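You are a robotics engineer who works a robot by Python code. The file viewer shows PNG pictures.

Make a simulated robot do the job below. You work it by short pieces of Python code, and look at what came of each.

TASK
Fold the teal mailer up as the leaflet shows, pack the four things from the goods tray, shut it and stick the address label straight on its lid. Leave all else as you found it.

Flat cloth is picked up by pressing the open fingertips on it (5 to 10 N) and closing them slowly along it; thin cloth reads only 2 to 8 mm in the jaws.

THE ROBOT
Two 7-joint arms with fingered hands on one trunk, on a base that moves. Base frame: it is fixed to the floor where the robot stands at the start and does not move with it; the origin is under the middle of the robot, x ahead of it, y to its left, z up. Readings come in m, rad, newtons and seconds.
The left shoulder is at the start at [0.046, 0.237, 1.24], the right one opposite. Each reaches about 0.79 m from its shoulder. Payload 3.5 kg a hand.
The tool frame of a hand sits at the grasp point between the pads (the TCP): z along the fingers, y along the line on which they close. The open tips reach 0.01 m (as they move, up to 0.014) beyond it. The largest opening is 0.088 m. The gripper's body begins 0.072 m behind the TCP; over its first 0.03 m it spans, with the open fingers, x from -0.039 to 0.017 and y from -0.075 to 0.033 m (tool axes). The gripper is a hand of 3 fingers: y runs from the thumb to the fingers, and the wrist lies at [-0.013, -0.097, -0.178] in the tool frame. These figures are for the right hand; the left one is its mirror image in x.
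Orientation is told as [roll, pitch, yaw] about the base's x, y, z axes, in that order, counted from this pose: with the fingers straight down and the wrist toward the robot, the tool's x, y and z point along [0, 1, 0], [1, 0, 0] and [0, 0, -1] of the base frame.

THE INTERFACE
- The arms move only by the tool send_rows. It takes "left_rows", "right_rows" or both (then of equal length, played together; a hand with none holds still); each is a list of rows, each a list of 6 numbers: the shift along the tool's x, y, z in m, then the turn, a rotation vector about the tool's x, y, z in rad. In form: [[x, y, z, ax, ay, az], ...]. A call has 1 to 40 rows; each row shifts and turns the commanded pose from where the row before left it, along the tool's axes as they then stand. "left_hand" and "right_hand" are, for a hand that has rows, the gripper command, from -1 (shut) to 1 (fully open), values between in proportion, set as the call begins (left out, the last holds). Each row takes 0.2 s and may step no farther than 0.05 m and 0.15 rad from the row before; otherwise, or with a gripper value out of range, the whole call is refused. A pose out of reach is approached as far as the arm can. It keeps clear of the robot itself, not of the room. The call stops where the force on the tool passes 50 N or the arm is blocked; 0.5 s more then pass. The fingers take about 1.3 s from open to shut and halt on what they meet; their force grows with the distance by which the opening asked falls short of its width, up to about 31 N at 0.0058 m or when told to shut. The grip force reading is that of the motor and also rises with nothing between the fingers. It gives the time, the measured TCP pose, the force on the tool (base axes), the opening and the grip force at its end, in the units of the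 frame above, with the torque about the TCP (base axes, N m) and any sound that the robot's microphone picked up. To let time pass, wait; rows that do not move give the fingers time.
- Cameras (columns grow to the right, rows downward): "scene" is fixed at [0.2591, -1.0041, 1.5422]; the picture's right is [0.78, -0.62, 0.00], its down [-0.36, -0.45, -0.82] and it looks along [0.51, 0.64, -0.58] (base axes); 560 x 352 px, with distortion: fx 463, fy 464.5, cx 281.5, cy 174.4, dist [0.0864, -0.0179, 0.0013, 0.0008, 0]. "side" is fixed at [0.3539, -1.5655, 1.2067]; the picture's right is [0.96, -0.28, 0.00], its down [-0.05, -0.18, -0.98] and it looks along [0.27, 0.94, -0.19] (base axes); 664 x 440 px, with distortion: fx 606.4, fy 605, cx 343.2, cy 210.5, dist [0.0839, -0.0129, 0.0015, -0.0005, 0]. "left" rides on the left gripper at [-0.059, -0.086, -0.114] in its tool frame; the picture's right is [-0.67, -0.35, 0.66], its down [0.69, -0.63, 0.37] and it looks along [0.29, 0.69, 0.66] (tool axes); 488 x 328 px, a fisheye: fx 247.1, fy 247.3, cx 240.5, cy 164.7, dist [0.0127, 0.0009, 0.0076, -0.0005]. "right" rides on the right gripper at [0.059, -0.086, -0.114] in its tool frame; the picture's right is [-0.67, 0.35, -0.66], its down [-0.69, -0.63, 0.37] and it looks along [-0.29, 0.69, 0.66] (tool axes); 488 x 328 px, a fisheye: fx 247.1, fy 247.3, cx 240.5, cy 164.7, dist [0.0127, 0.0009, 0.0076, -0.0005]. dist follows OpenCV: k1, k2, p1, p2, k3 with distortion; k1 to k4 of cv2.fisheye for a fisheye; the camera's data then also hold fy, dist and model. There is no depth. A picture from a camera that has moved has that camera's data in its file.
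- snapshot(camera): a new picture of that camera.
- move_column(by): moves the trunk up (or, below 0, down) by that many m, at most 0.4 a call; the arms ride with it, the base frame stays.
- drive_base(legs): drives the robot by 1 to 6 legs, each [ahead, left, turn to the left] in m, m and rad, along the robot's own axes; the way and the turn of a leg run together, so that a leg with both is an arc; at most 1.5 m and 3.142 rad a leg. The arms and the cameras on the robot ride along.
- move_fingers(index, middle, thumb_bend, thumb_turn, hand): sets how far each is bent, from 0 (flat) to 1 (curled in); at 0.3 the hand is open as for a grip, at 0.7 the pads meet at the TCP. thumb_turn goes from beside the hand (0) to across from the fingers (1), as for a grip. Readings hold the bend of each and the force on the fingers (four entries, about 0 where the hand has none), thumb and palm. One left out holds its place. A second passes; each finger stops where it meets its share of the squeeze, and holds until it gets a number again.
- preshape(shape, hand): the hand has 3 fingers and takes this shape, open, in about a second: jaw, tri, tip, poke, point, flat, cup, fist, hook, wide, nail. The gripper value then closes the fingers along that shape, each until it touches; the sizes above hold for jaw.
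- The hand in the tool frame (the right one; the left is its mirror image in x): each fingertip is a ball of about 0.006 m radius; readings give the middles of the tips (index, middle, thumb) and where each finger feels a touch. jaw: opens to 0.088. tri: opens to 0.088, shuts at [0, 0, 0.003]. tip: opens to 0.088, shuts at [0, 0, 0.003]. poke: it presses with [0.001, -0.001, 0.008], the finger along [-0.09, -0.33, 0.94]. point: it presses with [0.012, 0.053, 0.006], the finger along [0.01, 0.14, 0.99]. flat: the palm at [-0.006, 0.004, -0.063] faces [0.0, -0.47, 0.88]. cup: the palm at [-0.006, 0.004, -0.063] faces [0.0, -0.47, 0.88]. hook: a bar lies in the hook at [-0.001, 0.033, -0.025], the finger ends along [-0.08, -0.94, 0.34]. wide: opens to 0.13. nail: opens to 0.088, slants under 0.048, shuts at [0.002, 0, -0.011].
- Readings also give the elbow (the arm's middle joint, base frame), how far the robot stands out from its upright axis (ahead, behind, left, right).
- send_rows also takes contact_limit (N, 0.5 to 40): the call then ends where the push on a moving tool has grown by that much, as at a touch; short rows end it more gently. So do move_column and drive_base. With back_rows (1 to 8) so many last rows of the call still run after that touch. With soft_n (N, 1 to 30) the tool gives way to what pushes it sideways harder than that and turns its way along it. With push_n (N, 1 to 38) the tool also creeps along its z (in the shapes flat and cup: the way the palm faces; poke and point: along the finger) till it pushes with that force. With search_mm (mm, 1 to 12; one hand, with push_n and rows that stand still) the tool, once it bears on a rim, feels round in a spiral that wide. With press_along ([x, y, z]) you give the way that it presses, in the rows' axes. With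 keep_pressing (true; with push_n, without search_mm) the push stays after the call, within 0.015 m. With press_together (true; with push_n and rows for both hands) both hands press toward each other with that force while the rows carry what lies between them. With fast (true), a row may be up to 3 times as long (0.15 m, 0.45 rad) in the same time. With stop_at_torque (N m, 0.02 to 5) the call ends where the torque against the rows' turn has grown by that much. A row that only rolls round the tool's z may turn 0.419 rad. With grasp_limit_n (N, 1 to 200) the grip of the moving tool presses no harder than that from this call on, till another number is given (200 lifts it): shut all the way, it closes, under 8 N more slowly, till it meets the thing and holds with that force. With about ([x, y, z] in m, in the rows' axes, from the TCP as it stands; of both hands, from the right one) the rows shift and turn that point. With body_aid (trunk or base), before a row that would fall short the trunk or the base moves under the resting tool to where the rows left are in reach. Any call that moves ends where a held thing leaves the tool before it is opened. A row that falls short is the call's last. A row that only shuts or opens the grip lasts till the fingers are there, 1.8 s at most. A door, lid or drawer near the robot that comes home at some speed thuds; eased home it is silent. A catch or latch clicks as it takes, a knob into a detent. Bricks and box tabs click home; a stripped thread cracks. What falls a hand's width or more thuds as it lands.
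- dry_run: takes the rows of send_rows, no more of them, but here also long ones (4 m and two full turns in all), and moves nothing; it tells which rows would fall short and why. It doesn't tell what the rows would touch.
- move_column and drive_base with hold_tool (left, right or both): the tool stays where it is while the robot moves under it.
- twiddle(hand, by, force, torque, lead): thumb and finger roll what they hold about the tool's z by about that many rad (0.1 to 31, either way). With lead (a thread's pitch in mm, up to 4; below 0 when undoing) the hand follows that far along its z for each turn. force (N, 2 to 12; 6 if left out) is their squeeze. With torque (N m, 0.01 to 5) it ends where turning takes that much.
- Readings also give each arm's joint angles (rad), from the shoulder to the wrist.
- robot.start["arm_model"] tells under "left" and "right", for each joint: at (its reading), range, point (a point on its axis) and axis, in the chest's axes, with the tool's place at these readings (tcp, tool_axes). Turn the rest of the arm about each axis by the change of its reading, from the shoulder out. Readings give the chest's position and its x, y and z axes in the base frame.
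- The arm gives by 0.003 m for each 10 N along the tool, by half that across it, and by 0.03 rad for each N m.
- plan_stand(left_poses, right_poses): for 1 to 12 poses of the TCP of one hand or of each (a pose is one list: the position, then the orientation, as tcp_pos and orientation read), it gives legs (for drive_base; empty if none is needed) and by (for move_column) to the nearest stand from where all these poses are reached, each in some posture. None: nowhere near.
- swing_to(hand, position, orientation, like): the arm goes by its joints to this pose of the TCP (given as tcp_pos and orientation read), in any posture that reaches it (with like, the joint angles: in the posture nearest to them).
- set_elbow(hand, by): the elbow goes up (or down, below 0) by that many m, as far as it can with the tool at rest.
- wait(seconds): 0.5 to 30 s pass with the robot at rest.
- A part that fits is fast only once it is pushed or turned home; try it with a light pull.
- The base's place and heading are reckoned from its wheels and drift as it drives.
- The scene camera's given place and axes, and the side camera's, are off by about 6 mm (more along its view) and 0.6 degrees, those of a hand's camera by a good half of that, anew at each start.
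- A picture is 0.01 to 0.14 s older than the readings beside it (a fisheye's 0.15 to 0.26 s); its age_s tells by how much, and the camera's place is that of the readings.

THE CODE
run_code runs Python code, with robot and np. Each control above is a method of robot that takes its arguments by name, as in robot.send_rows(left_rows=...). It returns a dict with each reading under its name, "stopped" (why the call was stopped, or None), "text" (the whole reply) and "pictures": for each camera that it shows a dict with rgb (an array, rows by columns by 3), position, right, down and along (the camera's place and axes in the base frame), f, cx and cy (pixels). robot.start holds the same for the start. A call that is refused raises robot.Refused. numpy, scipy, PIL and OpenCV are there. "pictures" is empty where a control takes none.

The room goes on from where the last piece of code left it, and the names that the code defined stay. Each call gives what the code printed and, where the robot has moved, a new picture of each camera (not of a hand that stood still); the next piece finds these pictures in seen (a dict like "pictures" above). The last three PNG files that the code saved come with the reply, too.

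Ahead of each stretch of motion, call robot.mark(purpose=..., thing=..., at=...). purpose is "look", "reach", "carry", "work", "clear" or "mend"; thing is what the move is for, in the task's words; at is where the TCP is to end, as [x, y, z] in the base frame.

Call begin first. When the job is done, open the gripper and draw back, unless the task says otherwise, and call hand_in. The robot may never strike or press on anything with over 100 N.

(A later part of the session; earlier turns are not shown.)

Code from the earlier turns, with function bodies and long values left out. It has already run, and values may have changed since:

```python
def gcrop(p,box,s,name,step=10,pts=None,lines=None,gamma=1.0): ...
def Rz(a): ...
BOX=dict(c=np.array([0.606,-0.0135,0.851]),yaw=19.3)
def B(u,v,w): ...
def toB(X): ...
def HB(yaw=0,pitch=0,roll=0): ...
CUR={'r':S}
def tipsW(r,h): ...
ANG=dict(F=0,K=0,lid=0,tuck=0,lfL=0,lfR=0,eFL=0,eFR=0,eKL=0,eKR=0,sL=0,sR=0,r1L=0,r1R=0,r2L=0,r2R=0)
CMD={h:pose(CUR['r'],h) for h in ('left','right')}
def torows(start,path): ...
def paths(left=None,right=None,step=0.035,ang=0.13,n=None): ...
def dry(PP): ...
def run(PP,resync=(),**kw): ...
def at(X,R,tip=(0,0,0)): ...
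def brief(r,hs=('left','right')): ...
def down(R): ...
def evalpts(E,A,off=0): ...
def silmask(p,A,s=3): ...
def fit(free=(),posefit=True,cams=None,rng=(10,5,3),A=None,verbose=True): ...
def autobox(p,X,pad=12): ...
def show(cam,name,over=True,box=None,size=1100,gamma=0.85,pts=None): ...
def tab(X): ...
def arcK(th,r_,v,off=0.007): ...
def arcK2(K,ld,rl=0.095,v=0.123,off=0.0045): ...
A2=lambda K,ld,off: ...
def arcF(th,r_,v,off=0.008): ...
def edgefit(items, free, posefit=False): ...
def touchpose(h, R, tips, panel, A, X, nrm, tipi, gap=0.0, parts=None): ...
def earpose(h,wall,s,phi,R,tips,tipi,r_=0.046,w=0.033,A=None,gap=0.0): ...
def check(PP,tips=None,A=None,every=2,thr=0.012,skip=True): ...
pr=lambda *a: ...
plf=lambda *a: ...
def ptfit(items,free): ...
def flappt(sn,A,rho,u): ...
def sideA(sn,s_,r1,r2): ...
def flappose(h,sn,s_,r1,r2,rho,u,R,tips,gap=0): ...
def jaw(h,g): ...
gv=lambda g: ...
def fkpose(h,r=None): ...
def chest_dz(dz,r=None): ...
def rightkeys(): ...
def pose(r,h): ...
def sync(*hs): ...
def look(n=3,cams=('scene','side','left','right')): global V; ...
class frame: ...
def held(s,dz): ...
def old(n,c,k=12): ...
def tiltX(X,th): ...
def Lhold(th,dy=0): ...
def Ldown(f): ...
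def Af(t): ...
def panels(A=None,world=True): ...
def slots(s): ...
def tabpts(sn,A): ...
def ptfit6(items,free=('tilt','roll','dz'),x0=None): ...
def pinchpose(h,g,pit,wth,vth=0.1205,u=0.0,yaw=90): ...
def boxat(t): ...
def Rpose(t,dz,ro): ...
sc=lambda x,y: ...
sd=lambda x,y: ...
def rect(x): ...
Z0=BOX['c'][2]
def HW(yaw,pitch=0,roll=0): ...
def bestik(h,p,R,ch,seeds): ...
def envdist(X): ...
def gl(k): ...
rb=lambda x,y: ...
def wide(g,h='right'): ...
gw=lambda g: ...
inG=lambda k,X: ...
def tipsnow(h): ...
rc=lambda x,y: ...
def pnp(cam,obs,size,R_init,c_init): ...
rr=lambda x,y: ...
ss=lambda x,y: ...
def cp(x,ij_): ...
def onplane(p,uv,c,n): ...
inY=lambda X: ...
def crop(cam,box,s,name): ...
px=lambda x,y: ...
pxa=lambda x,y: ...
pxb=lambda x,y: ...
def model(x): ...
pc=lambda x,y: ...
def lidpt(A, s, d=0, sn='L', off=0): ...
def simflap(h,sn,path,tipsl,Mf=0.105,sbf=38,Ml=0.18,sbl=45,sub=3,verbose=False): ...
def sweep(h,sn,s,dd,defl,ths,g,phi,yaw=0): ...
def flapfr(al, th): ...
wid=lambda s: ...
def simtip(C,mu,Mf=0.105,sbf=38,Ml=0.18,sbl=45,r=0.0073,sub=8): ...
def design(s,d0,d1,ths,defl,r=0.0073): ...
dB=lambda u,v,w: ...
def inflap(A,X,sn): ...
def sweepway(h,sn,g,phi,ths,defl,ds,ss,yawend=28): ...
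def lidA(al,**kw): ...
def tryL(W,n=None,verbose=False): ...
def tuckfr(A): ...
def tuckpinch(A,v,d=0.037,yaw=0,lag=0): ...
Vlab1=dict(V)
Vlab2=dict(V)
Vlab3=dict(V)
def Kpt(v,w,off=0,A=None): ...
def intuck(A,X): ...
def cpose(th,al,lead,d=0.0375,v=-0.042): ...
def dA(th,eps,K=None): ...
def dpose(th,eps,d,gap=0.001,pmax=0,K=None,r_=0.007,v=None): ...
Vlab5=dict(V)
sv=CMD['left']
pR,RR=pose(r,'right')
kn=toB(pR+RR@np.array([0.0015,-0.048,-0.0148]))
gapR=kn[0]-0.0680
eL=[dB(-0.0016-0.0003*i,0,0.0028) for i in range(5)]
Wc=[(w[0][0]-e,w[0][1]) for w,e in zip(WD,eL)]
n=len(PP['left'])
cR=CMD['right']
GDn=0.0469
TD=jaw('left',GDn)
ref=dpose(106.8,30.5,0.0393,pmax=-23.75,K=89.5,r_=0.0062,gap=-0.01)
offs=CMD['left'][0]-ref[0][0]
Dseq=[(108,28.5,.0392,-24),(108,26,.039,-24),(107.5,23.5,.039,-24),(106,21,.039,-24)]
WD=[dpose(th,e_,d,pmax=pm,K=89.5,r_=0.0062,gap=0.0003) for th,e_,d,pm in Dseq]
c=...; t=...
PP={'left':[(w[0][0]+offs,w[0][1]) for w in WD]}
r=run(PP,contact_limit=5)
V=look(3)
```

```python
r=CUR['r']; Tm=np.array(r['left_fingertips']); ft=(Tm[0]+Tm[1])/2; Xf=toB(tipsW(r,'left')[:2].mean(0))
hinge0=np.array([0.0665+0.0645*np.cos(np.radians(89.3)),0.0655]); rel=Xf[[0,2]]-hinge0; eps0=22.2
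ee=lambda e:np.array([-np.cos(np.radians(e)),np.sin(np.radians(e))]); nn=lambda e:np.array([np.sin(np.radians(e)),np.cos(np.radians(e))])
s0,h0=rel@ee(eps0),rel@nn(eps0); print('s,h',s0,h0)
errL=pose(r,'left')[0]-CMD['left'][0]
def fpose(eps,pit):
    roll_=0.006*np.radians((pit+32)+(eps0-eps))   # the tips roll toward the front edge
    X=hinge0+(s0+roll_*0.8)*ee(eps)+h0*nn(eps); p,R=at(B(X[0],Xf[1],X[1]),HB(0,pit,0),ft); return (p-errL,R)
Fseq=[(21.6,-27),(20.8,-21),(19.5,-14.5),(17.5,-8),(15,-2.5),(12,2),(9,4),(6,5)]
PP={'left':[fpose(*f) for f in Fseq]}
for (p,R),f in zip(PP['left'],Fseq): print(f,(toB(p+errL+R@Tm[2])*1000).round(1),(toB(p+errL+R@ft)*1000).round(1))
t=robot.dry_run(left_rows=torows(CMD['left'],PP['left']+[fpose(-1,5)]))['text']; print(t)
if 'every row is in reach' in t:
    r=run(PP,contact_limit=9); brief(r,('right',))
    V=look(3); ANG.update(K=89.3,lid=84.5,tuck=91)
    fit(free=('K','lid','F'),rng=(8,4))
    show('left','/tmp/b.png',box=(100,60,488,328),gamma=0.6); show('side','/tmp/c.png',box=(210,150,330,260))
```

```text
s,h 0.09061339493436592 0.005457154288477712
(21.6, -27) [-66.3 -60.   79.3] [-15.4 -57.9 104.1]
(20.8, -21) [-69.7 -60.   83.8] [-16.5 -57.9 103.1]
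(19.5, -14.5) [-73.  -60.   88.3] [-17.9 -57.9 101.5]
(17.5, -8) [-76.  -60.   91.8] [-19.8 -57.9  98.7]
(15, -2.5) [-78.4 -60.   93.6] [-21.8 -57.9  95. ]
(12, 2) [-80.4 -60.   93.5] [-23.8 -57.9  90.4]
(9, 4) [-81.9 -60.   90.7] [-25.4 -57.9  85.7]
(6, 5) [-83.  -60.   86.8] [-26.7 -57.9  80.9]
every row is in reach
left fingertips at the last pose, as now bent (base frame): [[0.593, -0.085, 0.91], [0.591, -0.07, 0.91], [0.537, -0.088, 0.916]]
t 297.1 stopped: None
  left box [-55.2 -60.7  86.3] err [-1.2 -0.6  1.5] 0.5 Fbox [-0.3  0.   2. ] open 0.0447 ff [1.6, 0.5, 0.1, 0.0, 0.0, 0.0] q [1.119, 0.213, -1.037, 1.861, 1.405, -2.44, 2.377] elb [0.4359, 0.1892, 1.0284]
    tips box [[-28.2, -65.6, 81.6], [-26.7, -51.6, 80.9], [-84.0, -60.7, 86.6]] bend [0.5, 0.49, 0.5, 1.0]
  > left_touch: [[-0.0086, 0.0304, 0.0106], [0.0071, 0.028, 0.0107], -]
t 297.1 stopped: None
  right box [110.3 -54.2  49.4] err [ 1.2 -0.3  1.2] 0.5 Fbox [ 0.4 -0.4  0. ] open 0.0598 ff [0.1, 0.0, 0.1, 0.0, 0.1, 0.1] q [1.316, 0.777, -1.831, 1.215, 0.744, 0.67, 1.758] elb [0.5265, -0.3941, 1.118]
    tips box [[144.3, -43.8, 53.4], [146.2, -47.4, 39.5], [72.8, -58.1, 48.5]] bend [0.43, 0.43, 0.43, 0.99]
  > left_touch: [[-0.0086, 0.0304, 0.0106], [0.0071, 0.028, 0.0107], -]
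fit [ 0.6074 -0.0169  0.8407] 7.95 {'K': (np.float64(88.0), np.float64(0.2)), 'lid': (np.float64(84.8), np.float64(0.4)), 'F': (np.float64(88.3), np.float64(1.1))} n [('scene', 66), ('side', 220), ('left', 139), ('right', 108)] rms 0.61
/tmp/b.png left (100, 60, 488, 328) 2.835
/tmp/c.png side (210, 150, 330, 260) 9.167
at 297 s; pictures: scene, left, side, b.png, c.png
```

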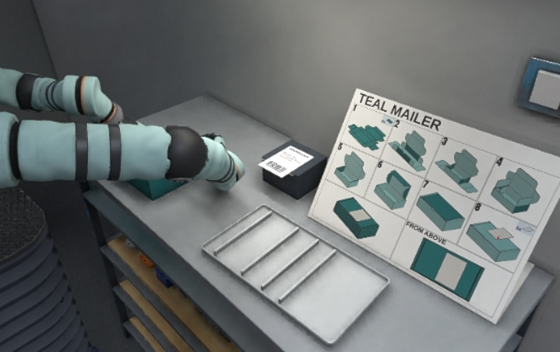

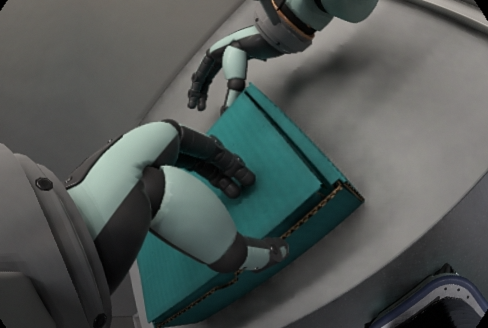

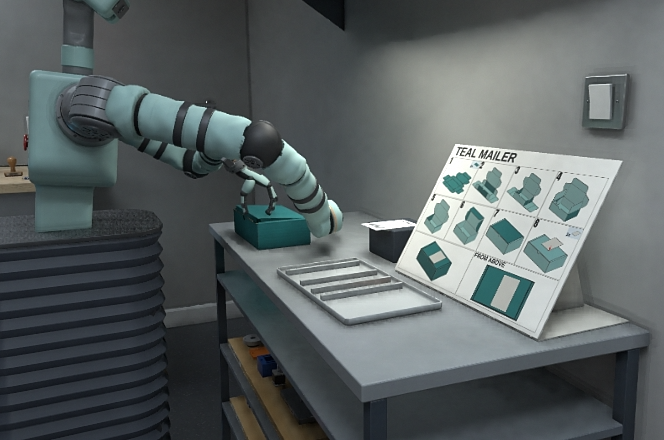

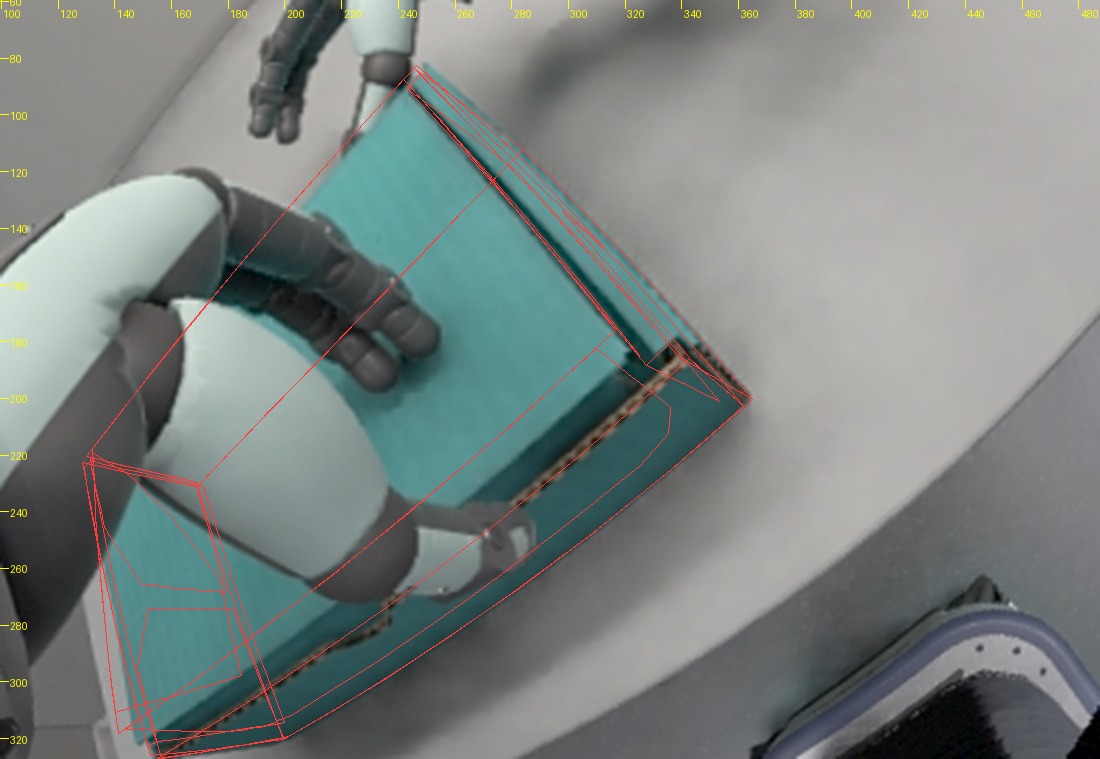

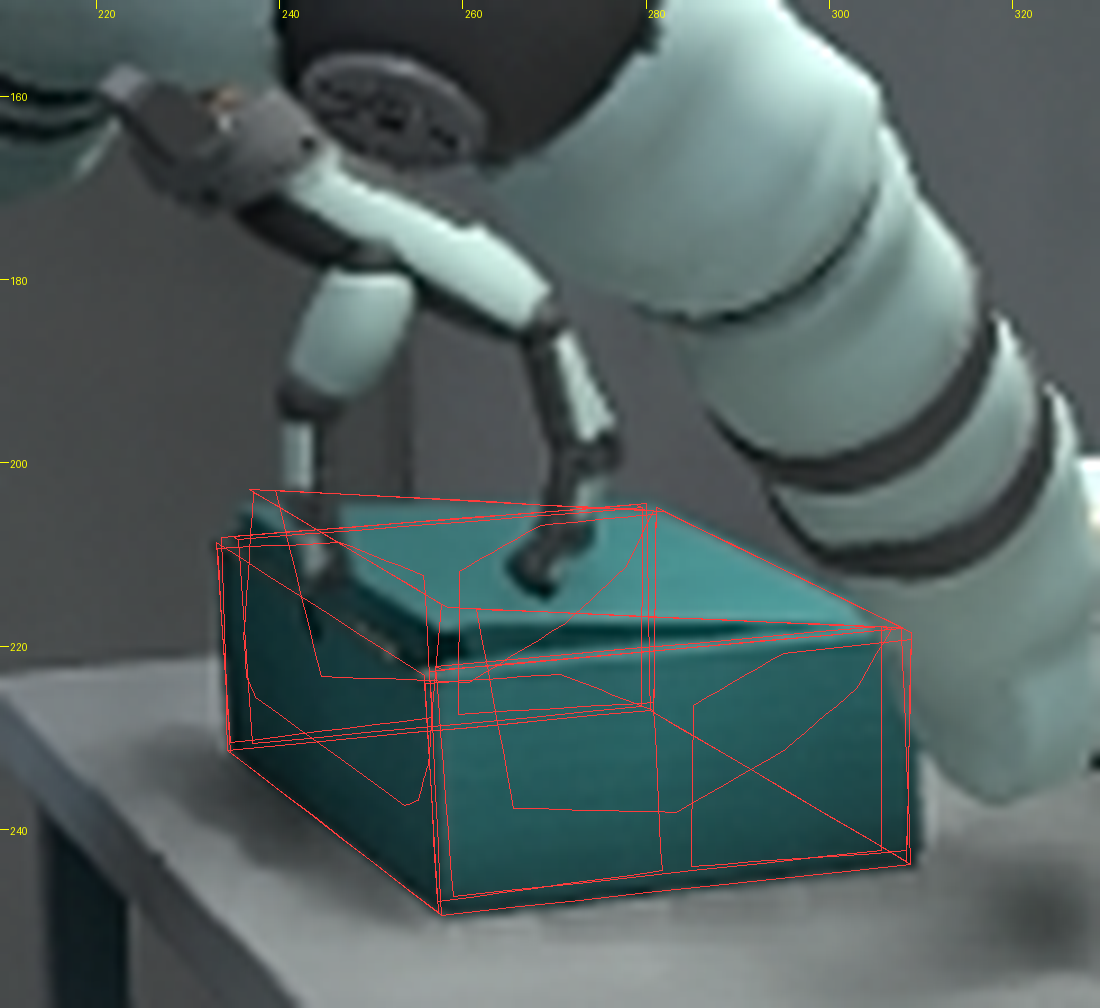

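```python
p,R=CMD['left']
PP={'left':[(p+dB(-0.0006*z/0.012,0,-z),R) for z in (0.003,0.0055,0.0075,0.009,0.0105,0.012)]}
r=run(PP,contact_limit=4); brief(r,('right',))
V=look(3); ANG.update(K=88.5,lid=91.5,tuck=90)
gcrop(V['left'],(110,60,400,328),3.8,'/tmp/b.png',step=20,gamma=0.7); gcrop(V['side'],(215,180,330,260),9.5,'/tmp/c.png'); gcrop(V['right'],(0,180,330,328),3.3,'/tmp/a.png',step=20)
```

```text
t 299.2 stopped: stopped in row 6 (left hand): the force on the tool changed by as much as was asked; the commanded pose now lies on the row's line, as far along as the tool got
  left box [-50.5 -59.2  76.7] err [0. 0. 0.] 0.0 Fbox [ 0.1 -1.2  1. ] open 0.0441 ff [0.0, 0.7, 0.1, 0.0, 0.0, 0.0] q [1.1, 0.215, -1.049, 1.854, 1.36, -2.405, 2.349] elb [0.4308, 0.1929, 1.0255]
    tips box [[-23.4, -64.0, 72.0], [-22.5, -50.8, 70.3], [-79.3, -59.4, 77.0]] bend [0.5, 0.5, 0.5, 1.0]
  > left_touch: [-, [0.0073, 0.0275, 0.0089], -]
t 299.2 stopped: stopped in row 6 (left hand): the force on the tool changed by as much as was asked; the commanded pose now lies on the row's line, as far along as the tool got
  right box [114.6 -53.2  48.8] err [ 1.7 -0.4  0.7] 0.4 Fbox [-0.3  0.2 -0.7] open 0.0598 ff [0.1, 0.1, 0.1, 0.1, 0.0, 0.0] q [1.316, 0.777, -1.831, 1.215, 0.744, 0.668, 1.758] elb [0.5265, -0.3941, 1.118]
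    tips box [[148.6, -42.7, 52.8], [150.4, -46.3, 39.0], [77.1, -57.3, 48.0]] bend [0.43, 0.43, 0.43, 0.99]
  > left_touch: [-, [0.0073, 0.0275, 0.0089], -]
at 299 s; pictures: scene, left, side, b.png, c.png, a.png
```

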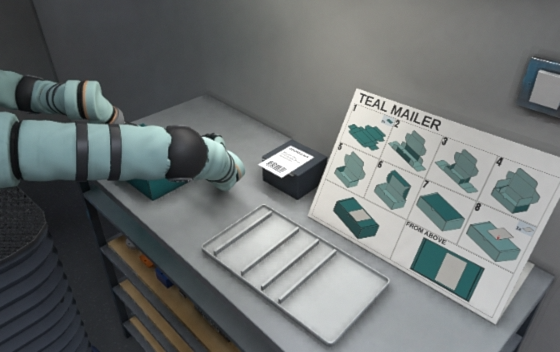

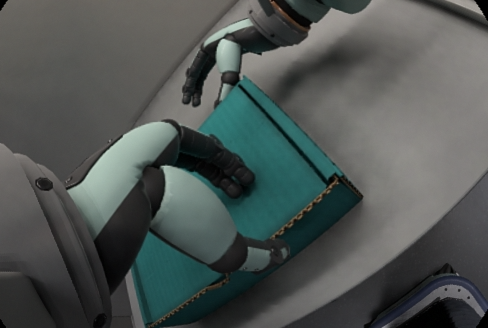

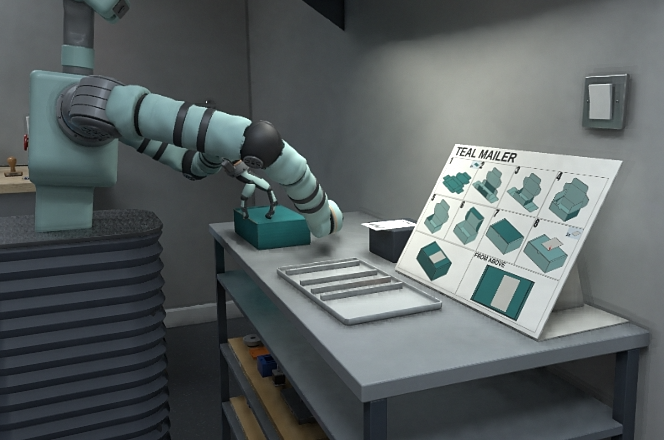

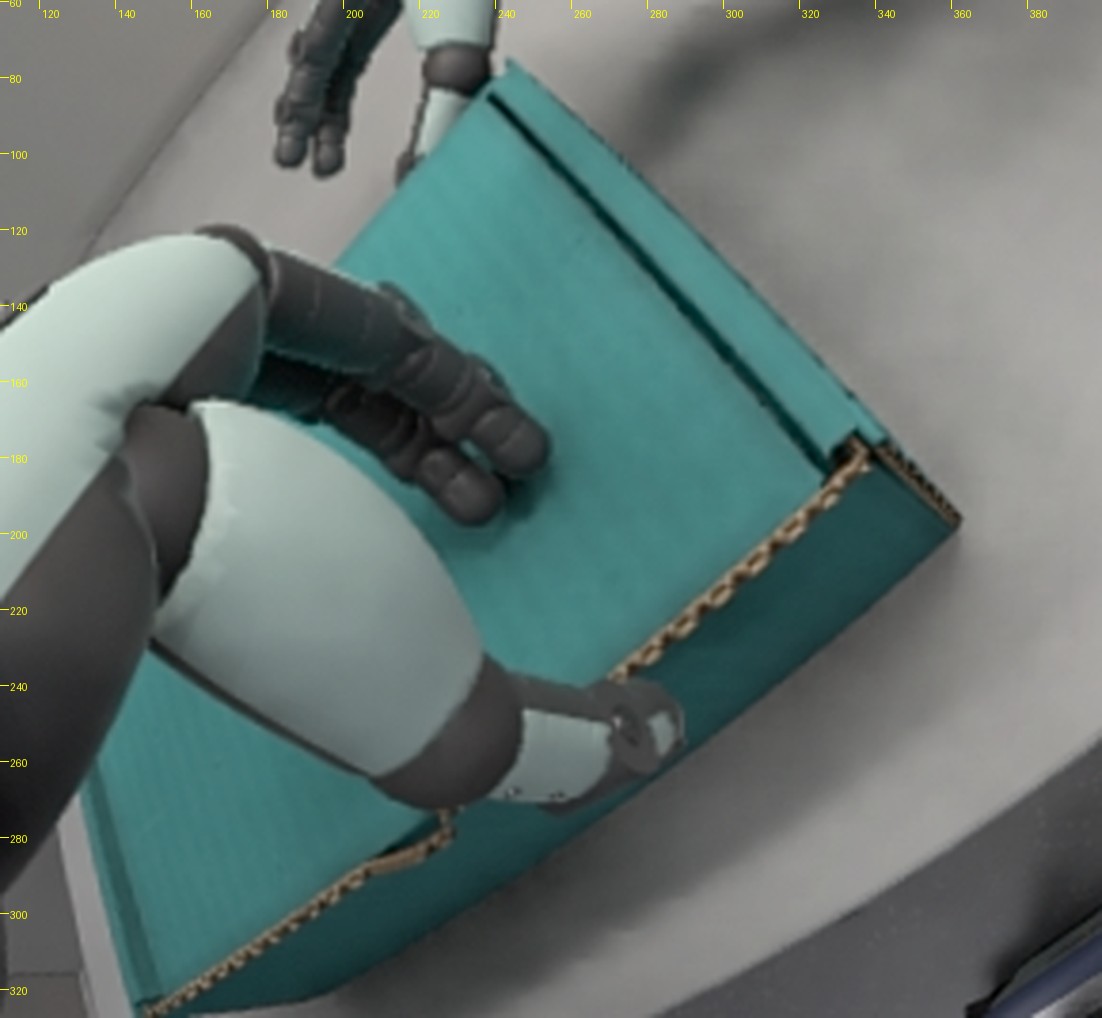

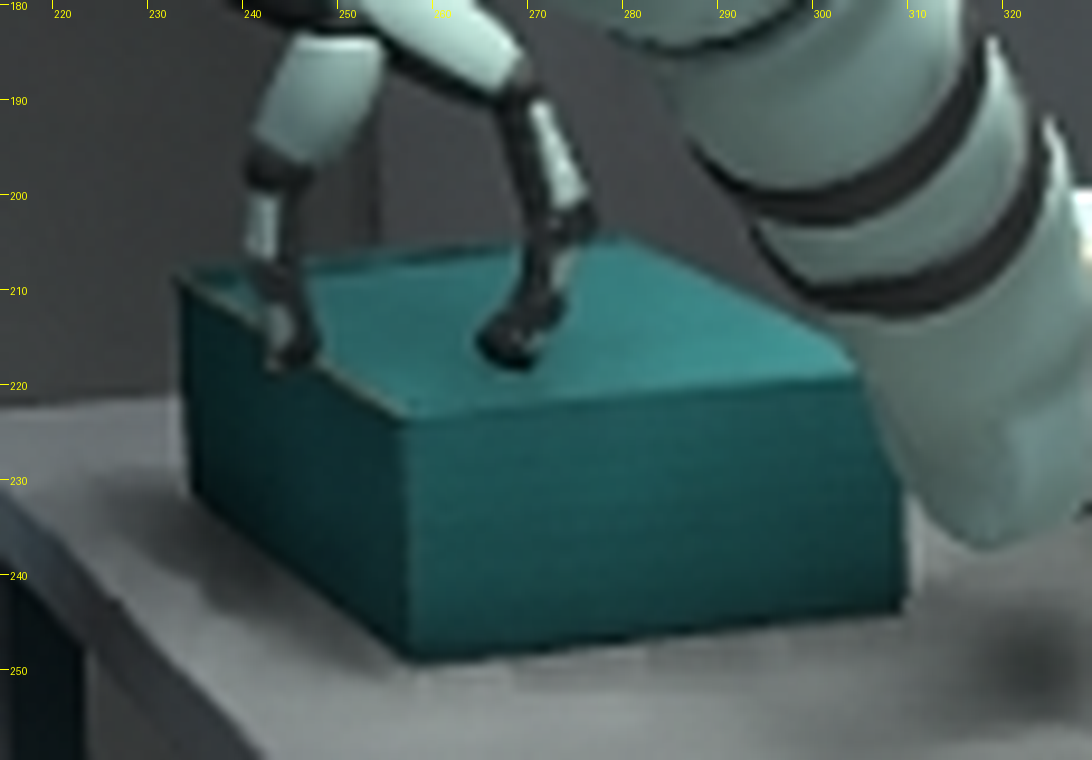

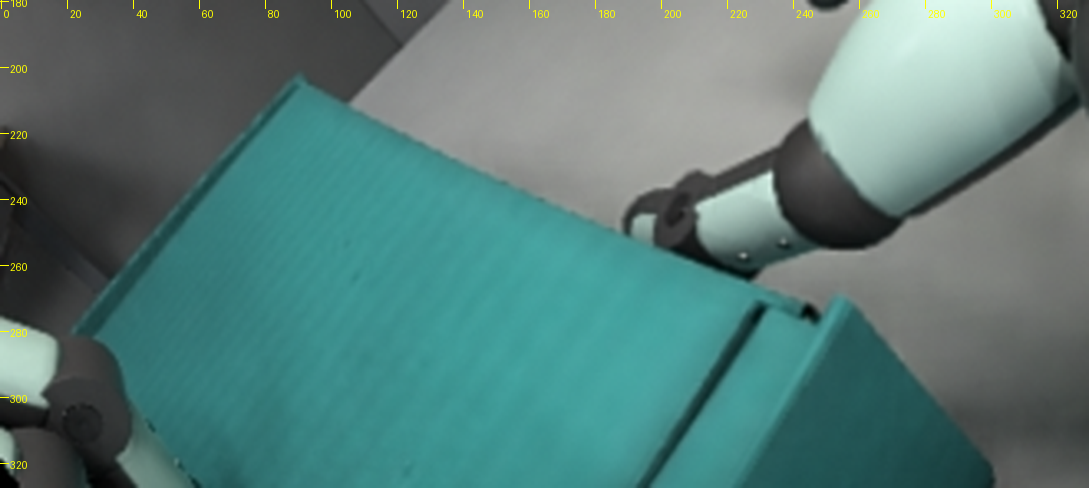

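```python
p,R=CMD['left']
robot.mark(purpose='clear',thing='lid of the teal mailer',at=[float(x) for x in p+np.array([0,0,0.03])])
r=run({'left':[(p+np.array([0,0,z]),R) for z in (0.003,0.009,0.018,0.03)]}); brief(r,('right',))
V=look(3)
gcrop(V['left'],(110,60,400,328),3.8,'/tmp/b.png',step=20,gamma=0.7); gcrop(V['side'],(215,180,330,260),9.5,'/tmp/c.png'); gcrop(V['right'],(0,180,330,328),3.3,'/tmp/a.png',step=20)
```

```text
t 300.7 stopped: None
  left box [-50.5 -60.5 106.5] err [-0.  -1.3 -0.2] 0.2 Fbox [-0.5 -0.2  0.2] open 0.0444 ff [0.0, 0.0, 0.0, 0.1, 0.1, 0.0] q [1.187, 0.237, -1.035, 1.881, 1.515, -2.48, 2.449] elb [0.4453, 0.1922, 1.0491]
    tips box [[-23.4, -65.2, 101.8], [-22.9, -51.1, 100.5], [-79.3, -60.8, 106.8]] bend [0.5, 0.5, 0.5, 1.0]
t 300.7 stopped: None
  right box [114.9 -54.6  50.9] err [ 2.  -1.8  2.7] 0.5 Fbox [-0.2 -0.3  0. ] open 0.0598 ff [0.0, 0.0, 0.0, 0.1, 0.0, 0.1] q [1.318, 0.78, -1.829, 1.22, 0.745, 0.667, 1.758] elb [0.5249, -0.396, 1.1218]
    tips box [[148.8, -44.1, 54.9], [150.7, -47.6, 41.0], [77.4, -58.7, 50.0]] bend [0.43, 0.43, 0.43, 0.99]
at 301 s; pictures: scene, left, side, b.png, c.png, a.png
```

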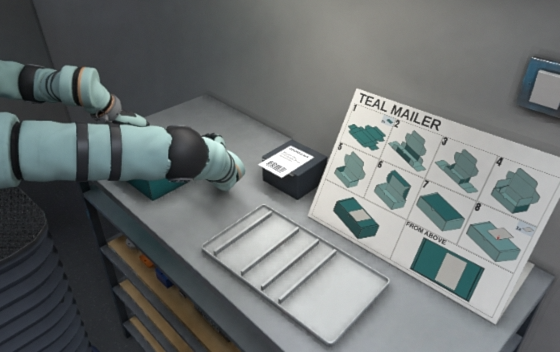

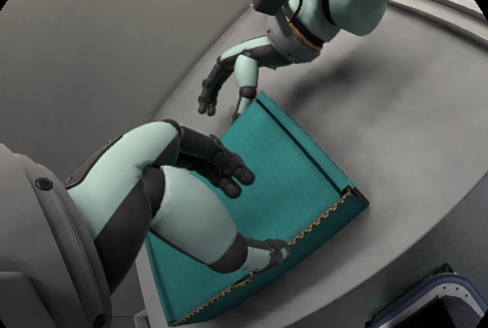

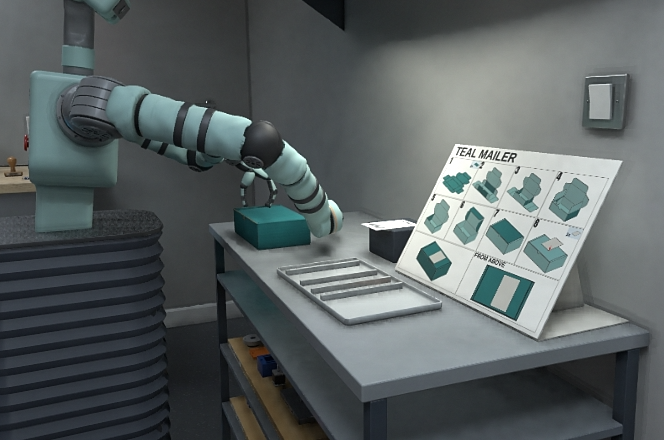

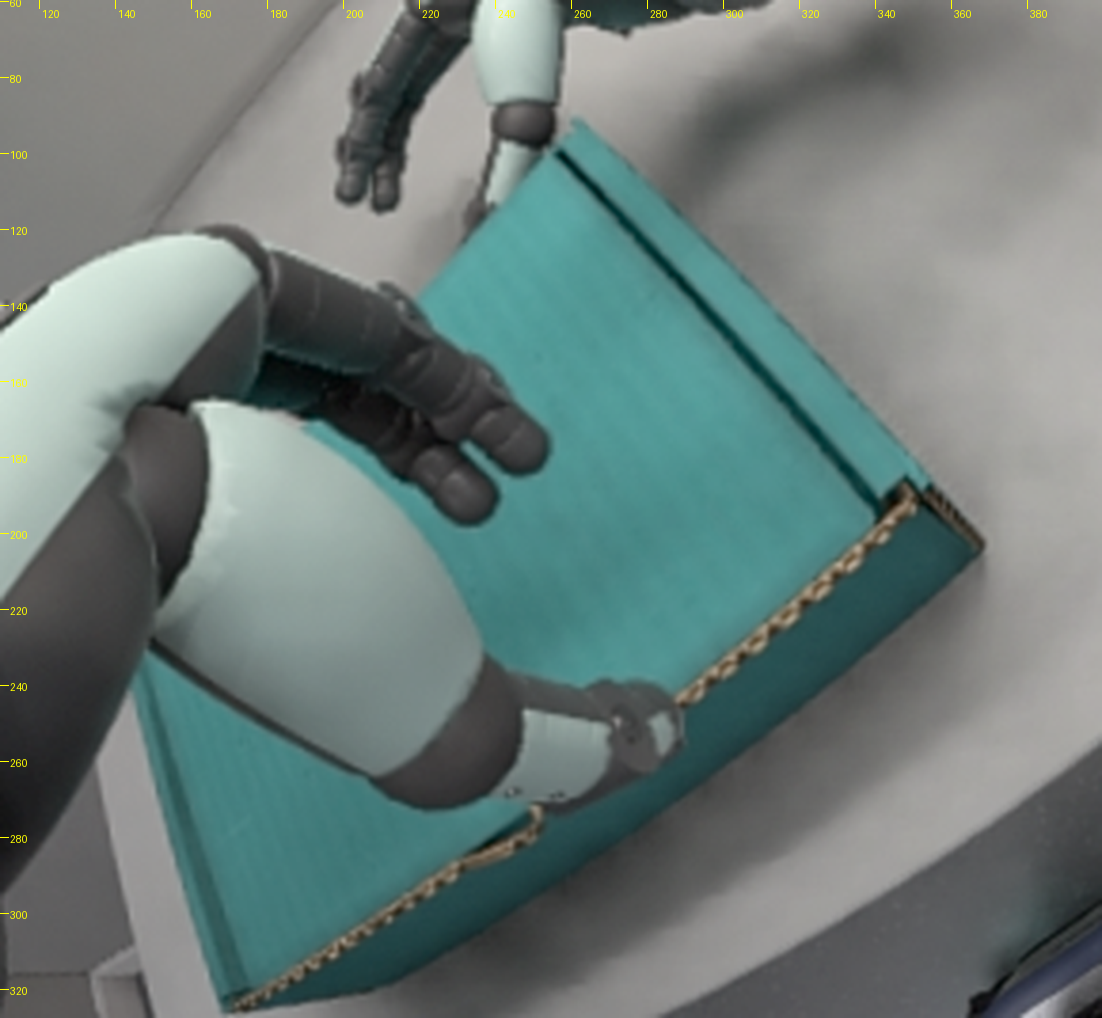

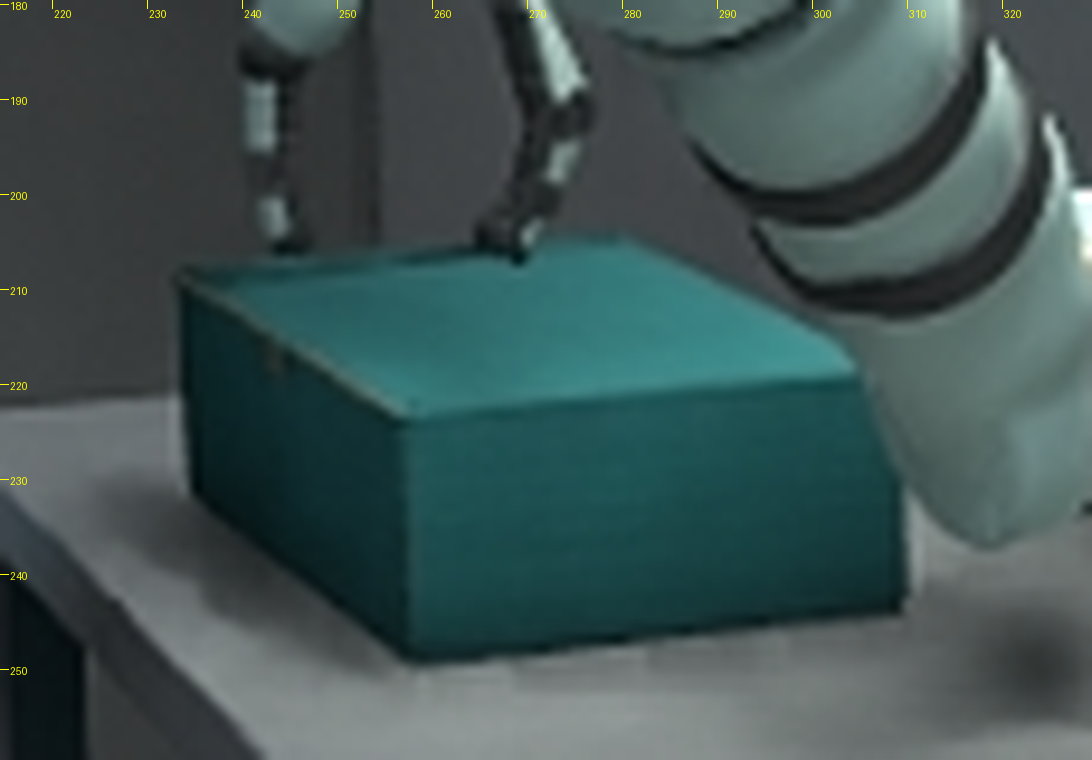

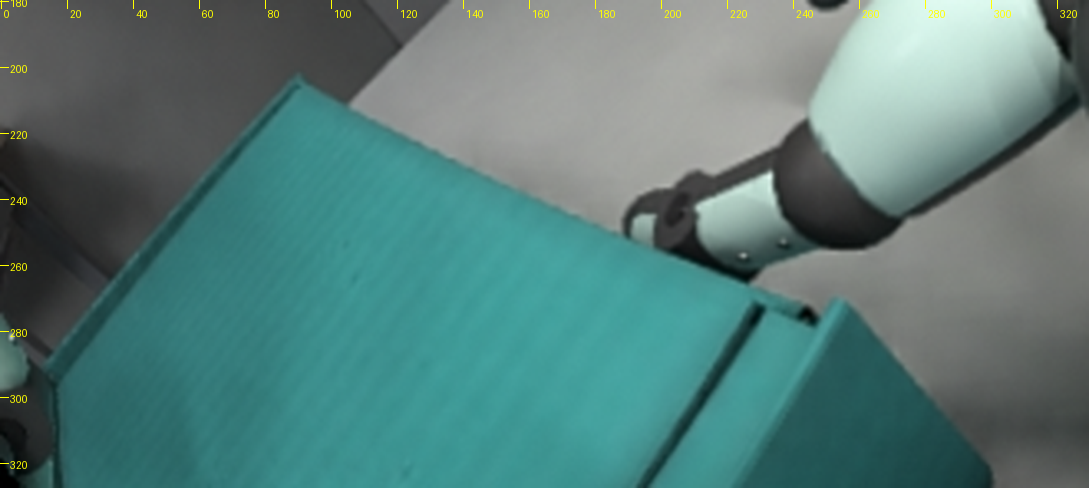

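```python
gcrop(V['scene'],(250,130,335,205),12,'/tmp/a.png',gamma=0.9)
gcrop(Vlab5['left'],(365,20,488,145),8.5,'/tmp/b.png',gamma=0.9)
gcrop(Vlab2['right'],(335,50,460,165),8.5,'/tmp/c.png',gamma=0.9)
```

```text
at 301 s; pictures: a.png, b.png, c.png
```

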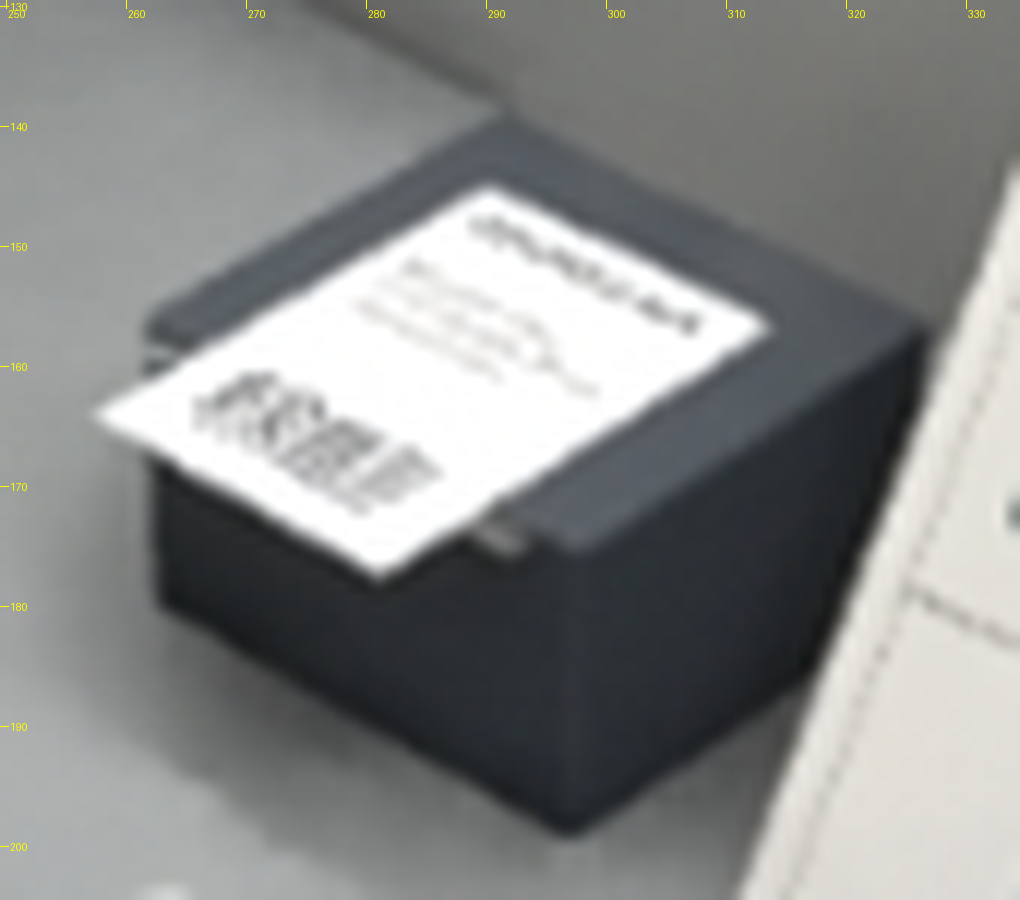

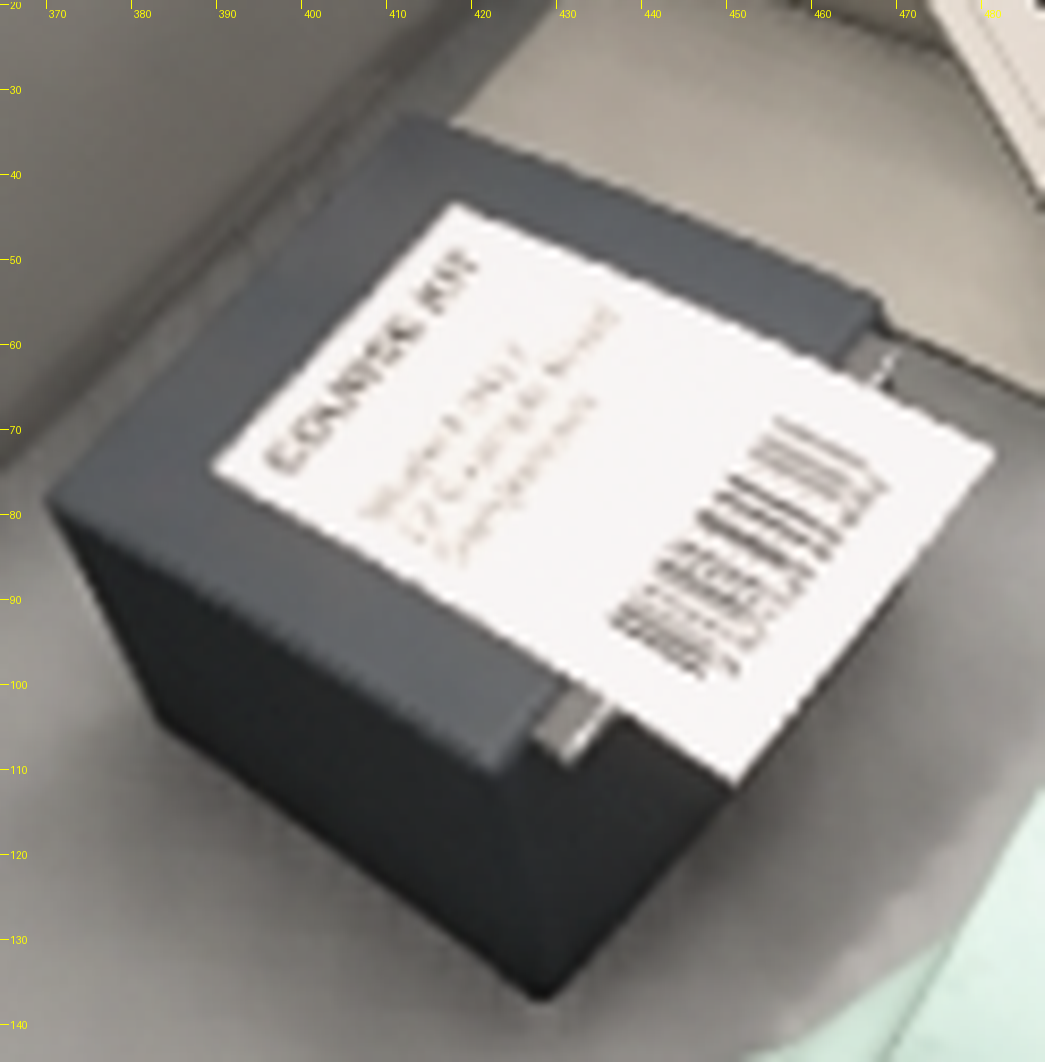

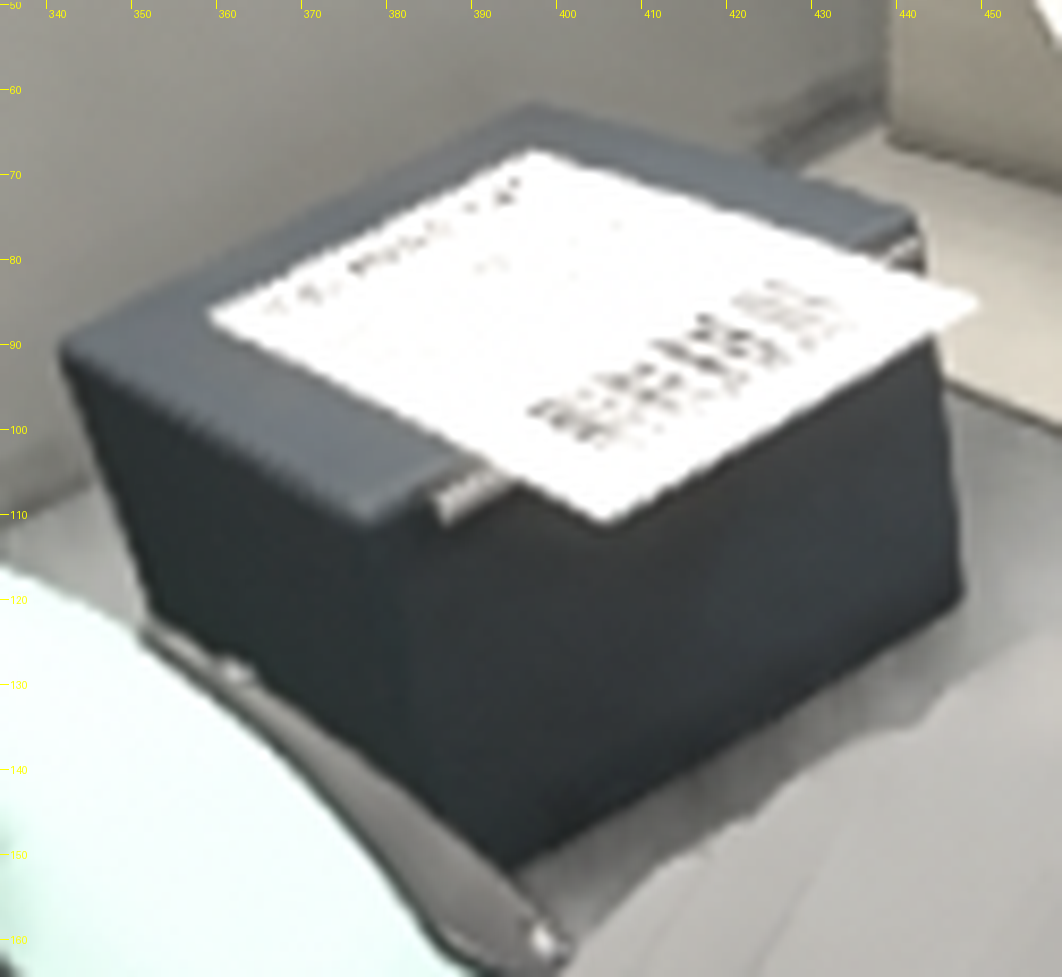

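```python
gcrop(V['side'],(352,208,425,268),14,'/tmp/a.png',gamma=0.9)
gcrop(Vlab1['right'],(350,70,488,175),8,'/tmp/b.png',gamma=0.9)
gcrop(Vlab3['right'],(305,60,425,150),9,'/tmp/c.png',gamma=0.9)
```

```text
at 301 s; pictures: a.png, b.png, c.png
```

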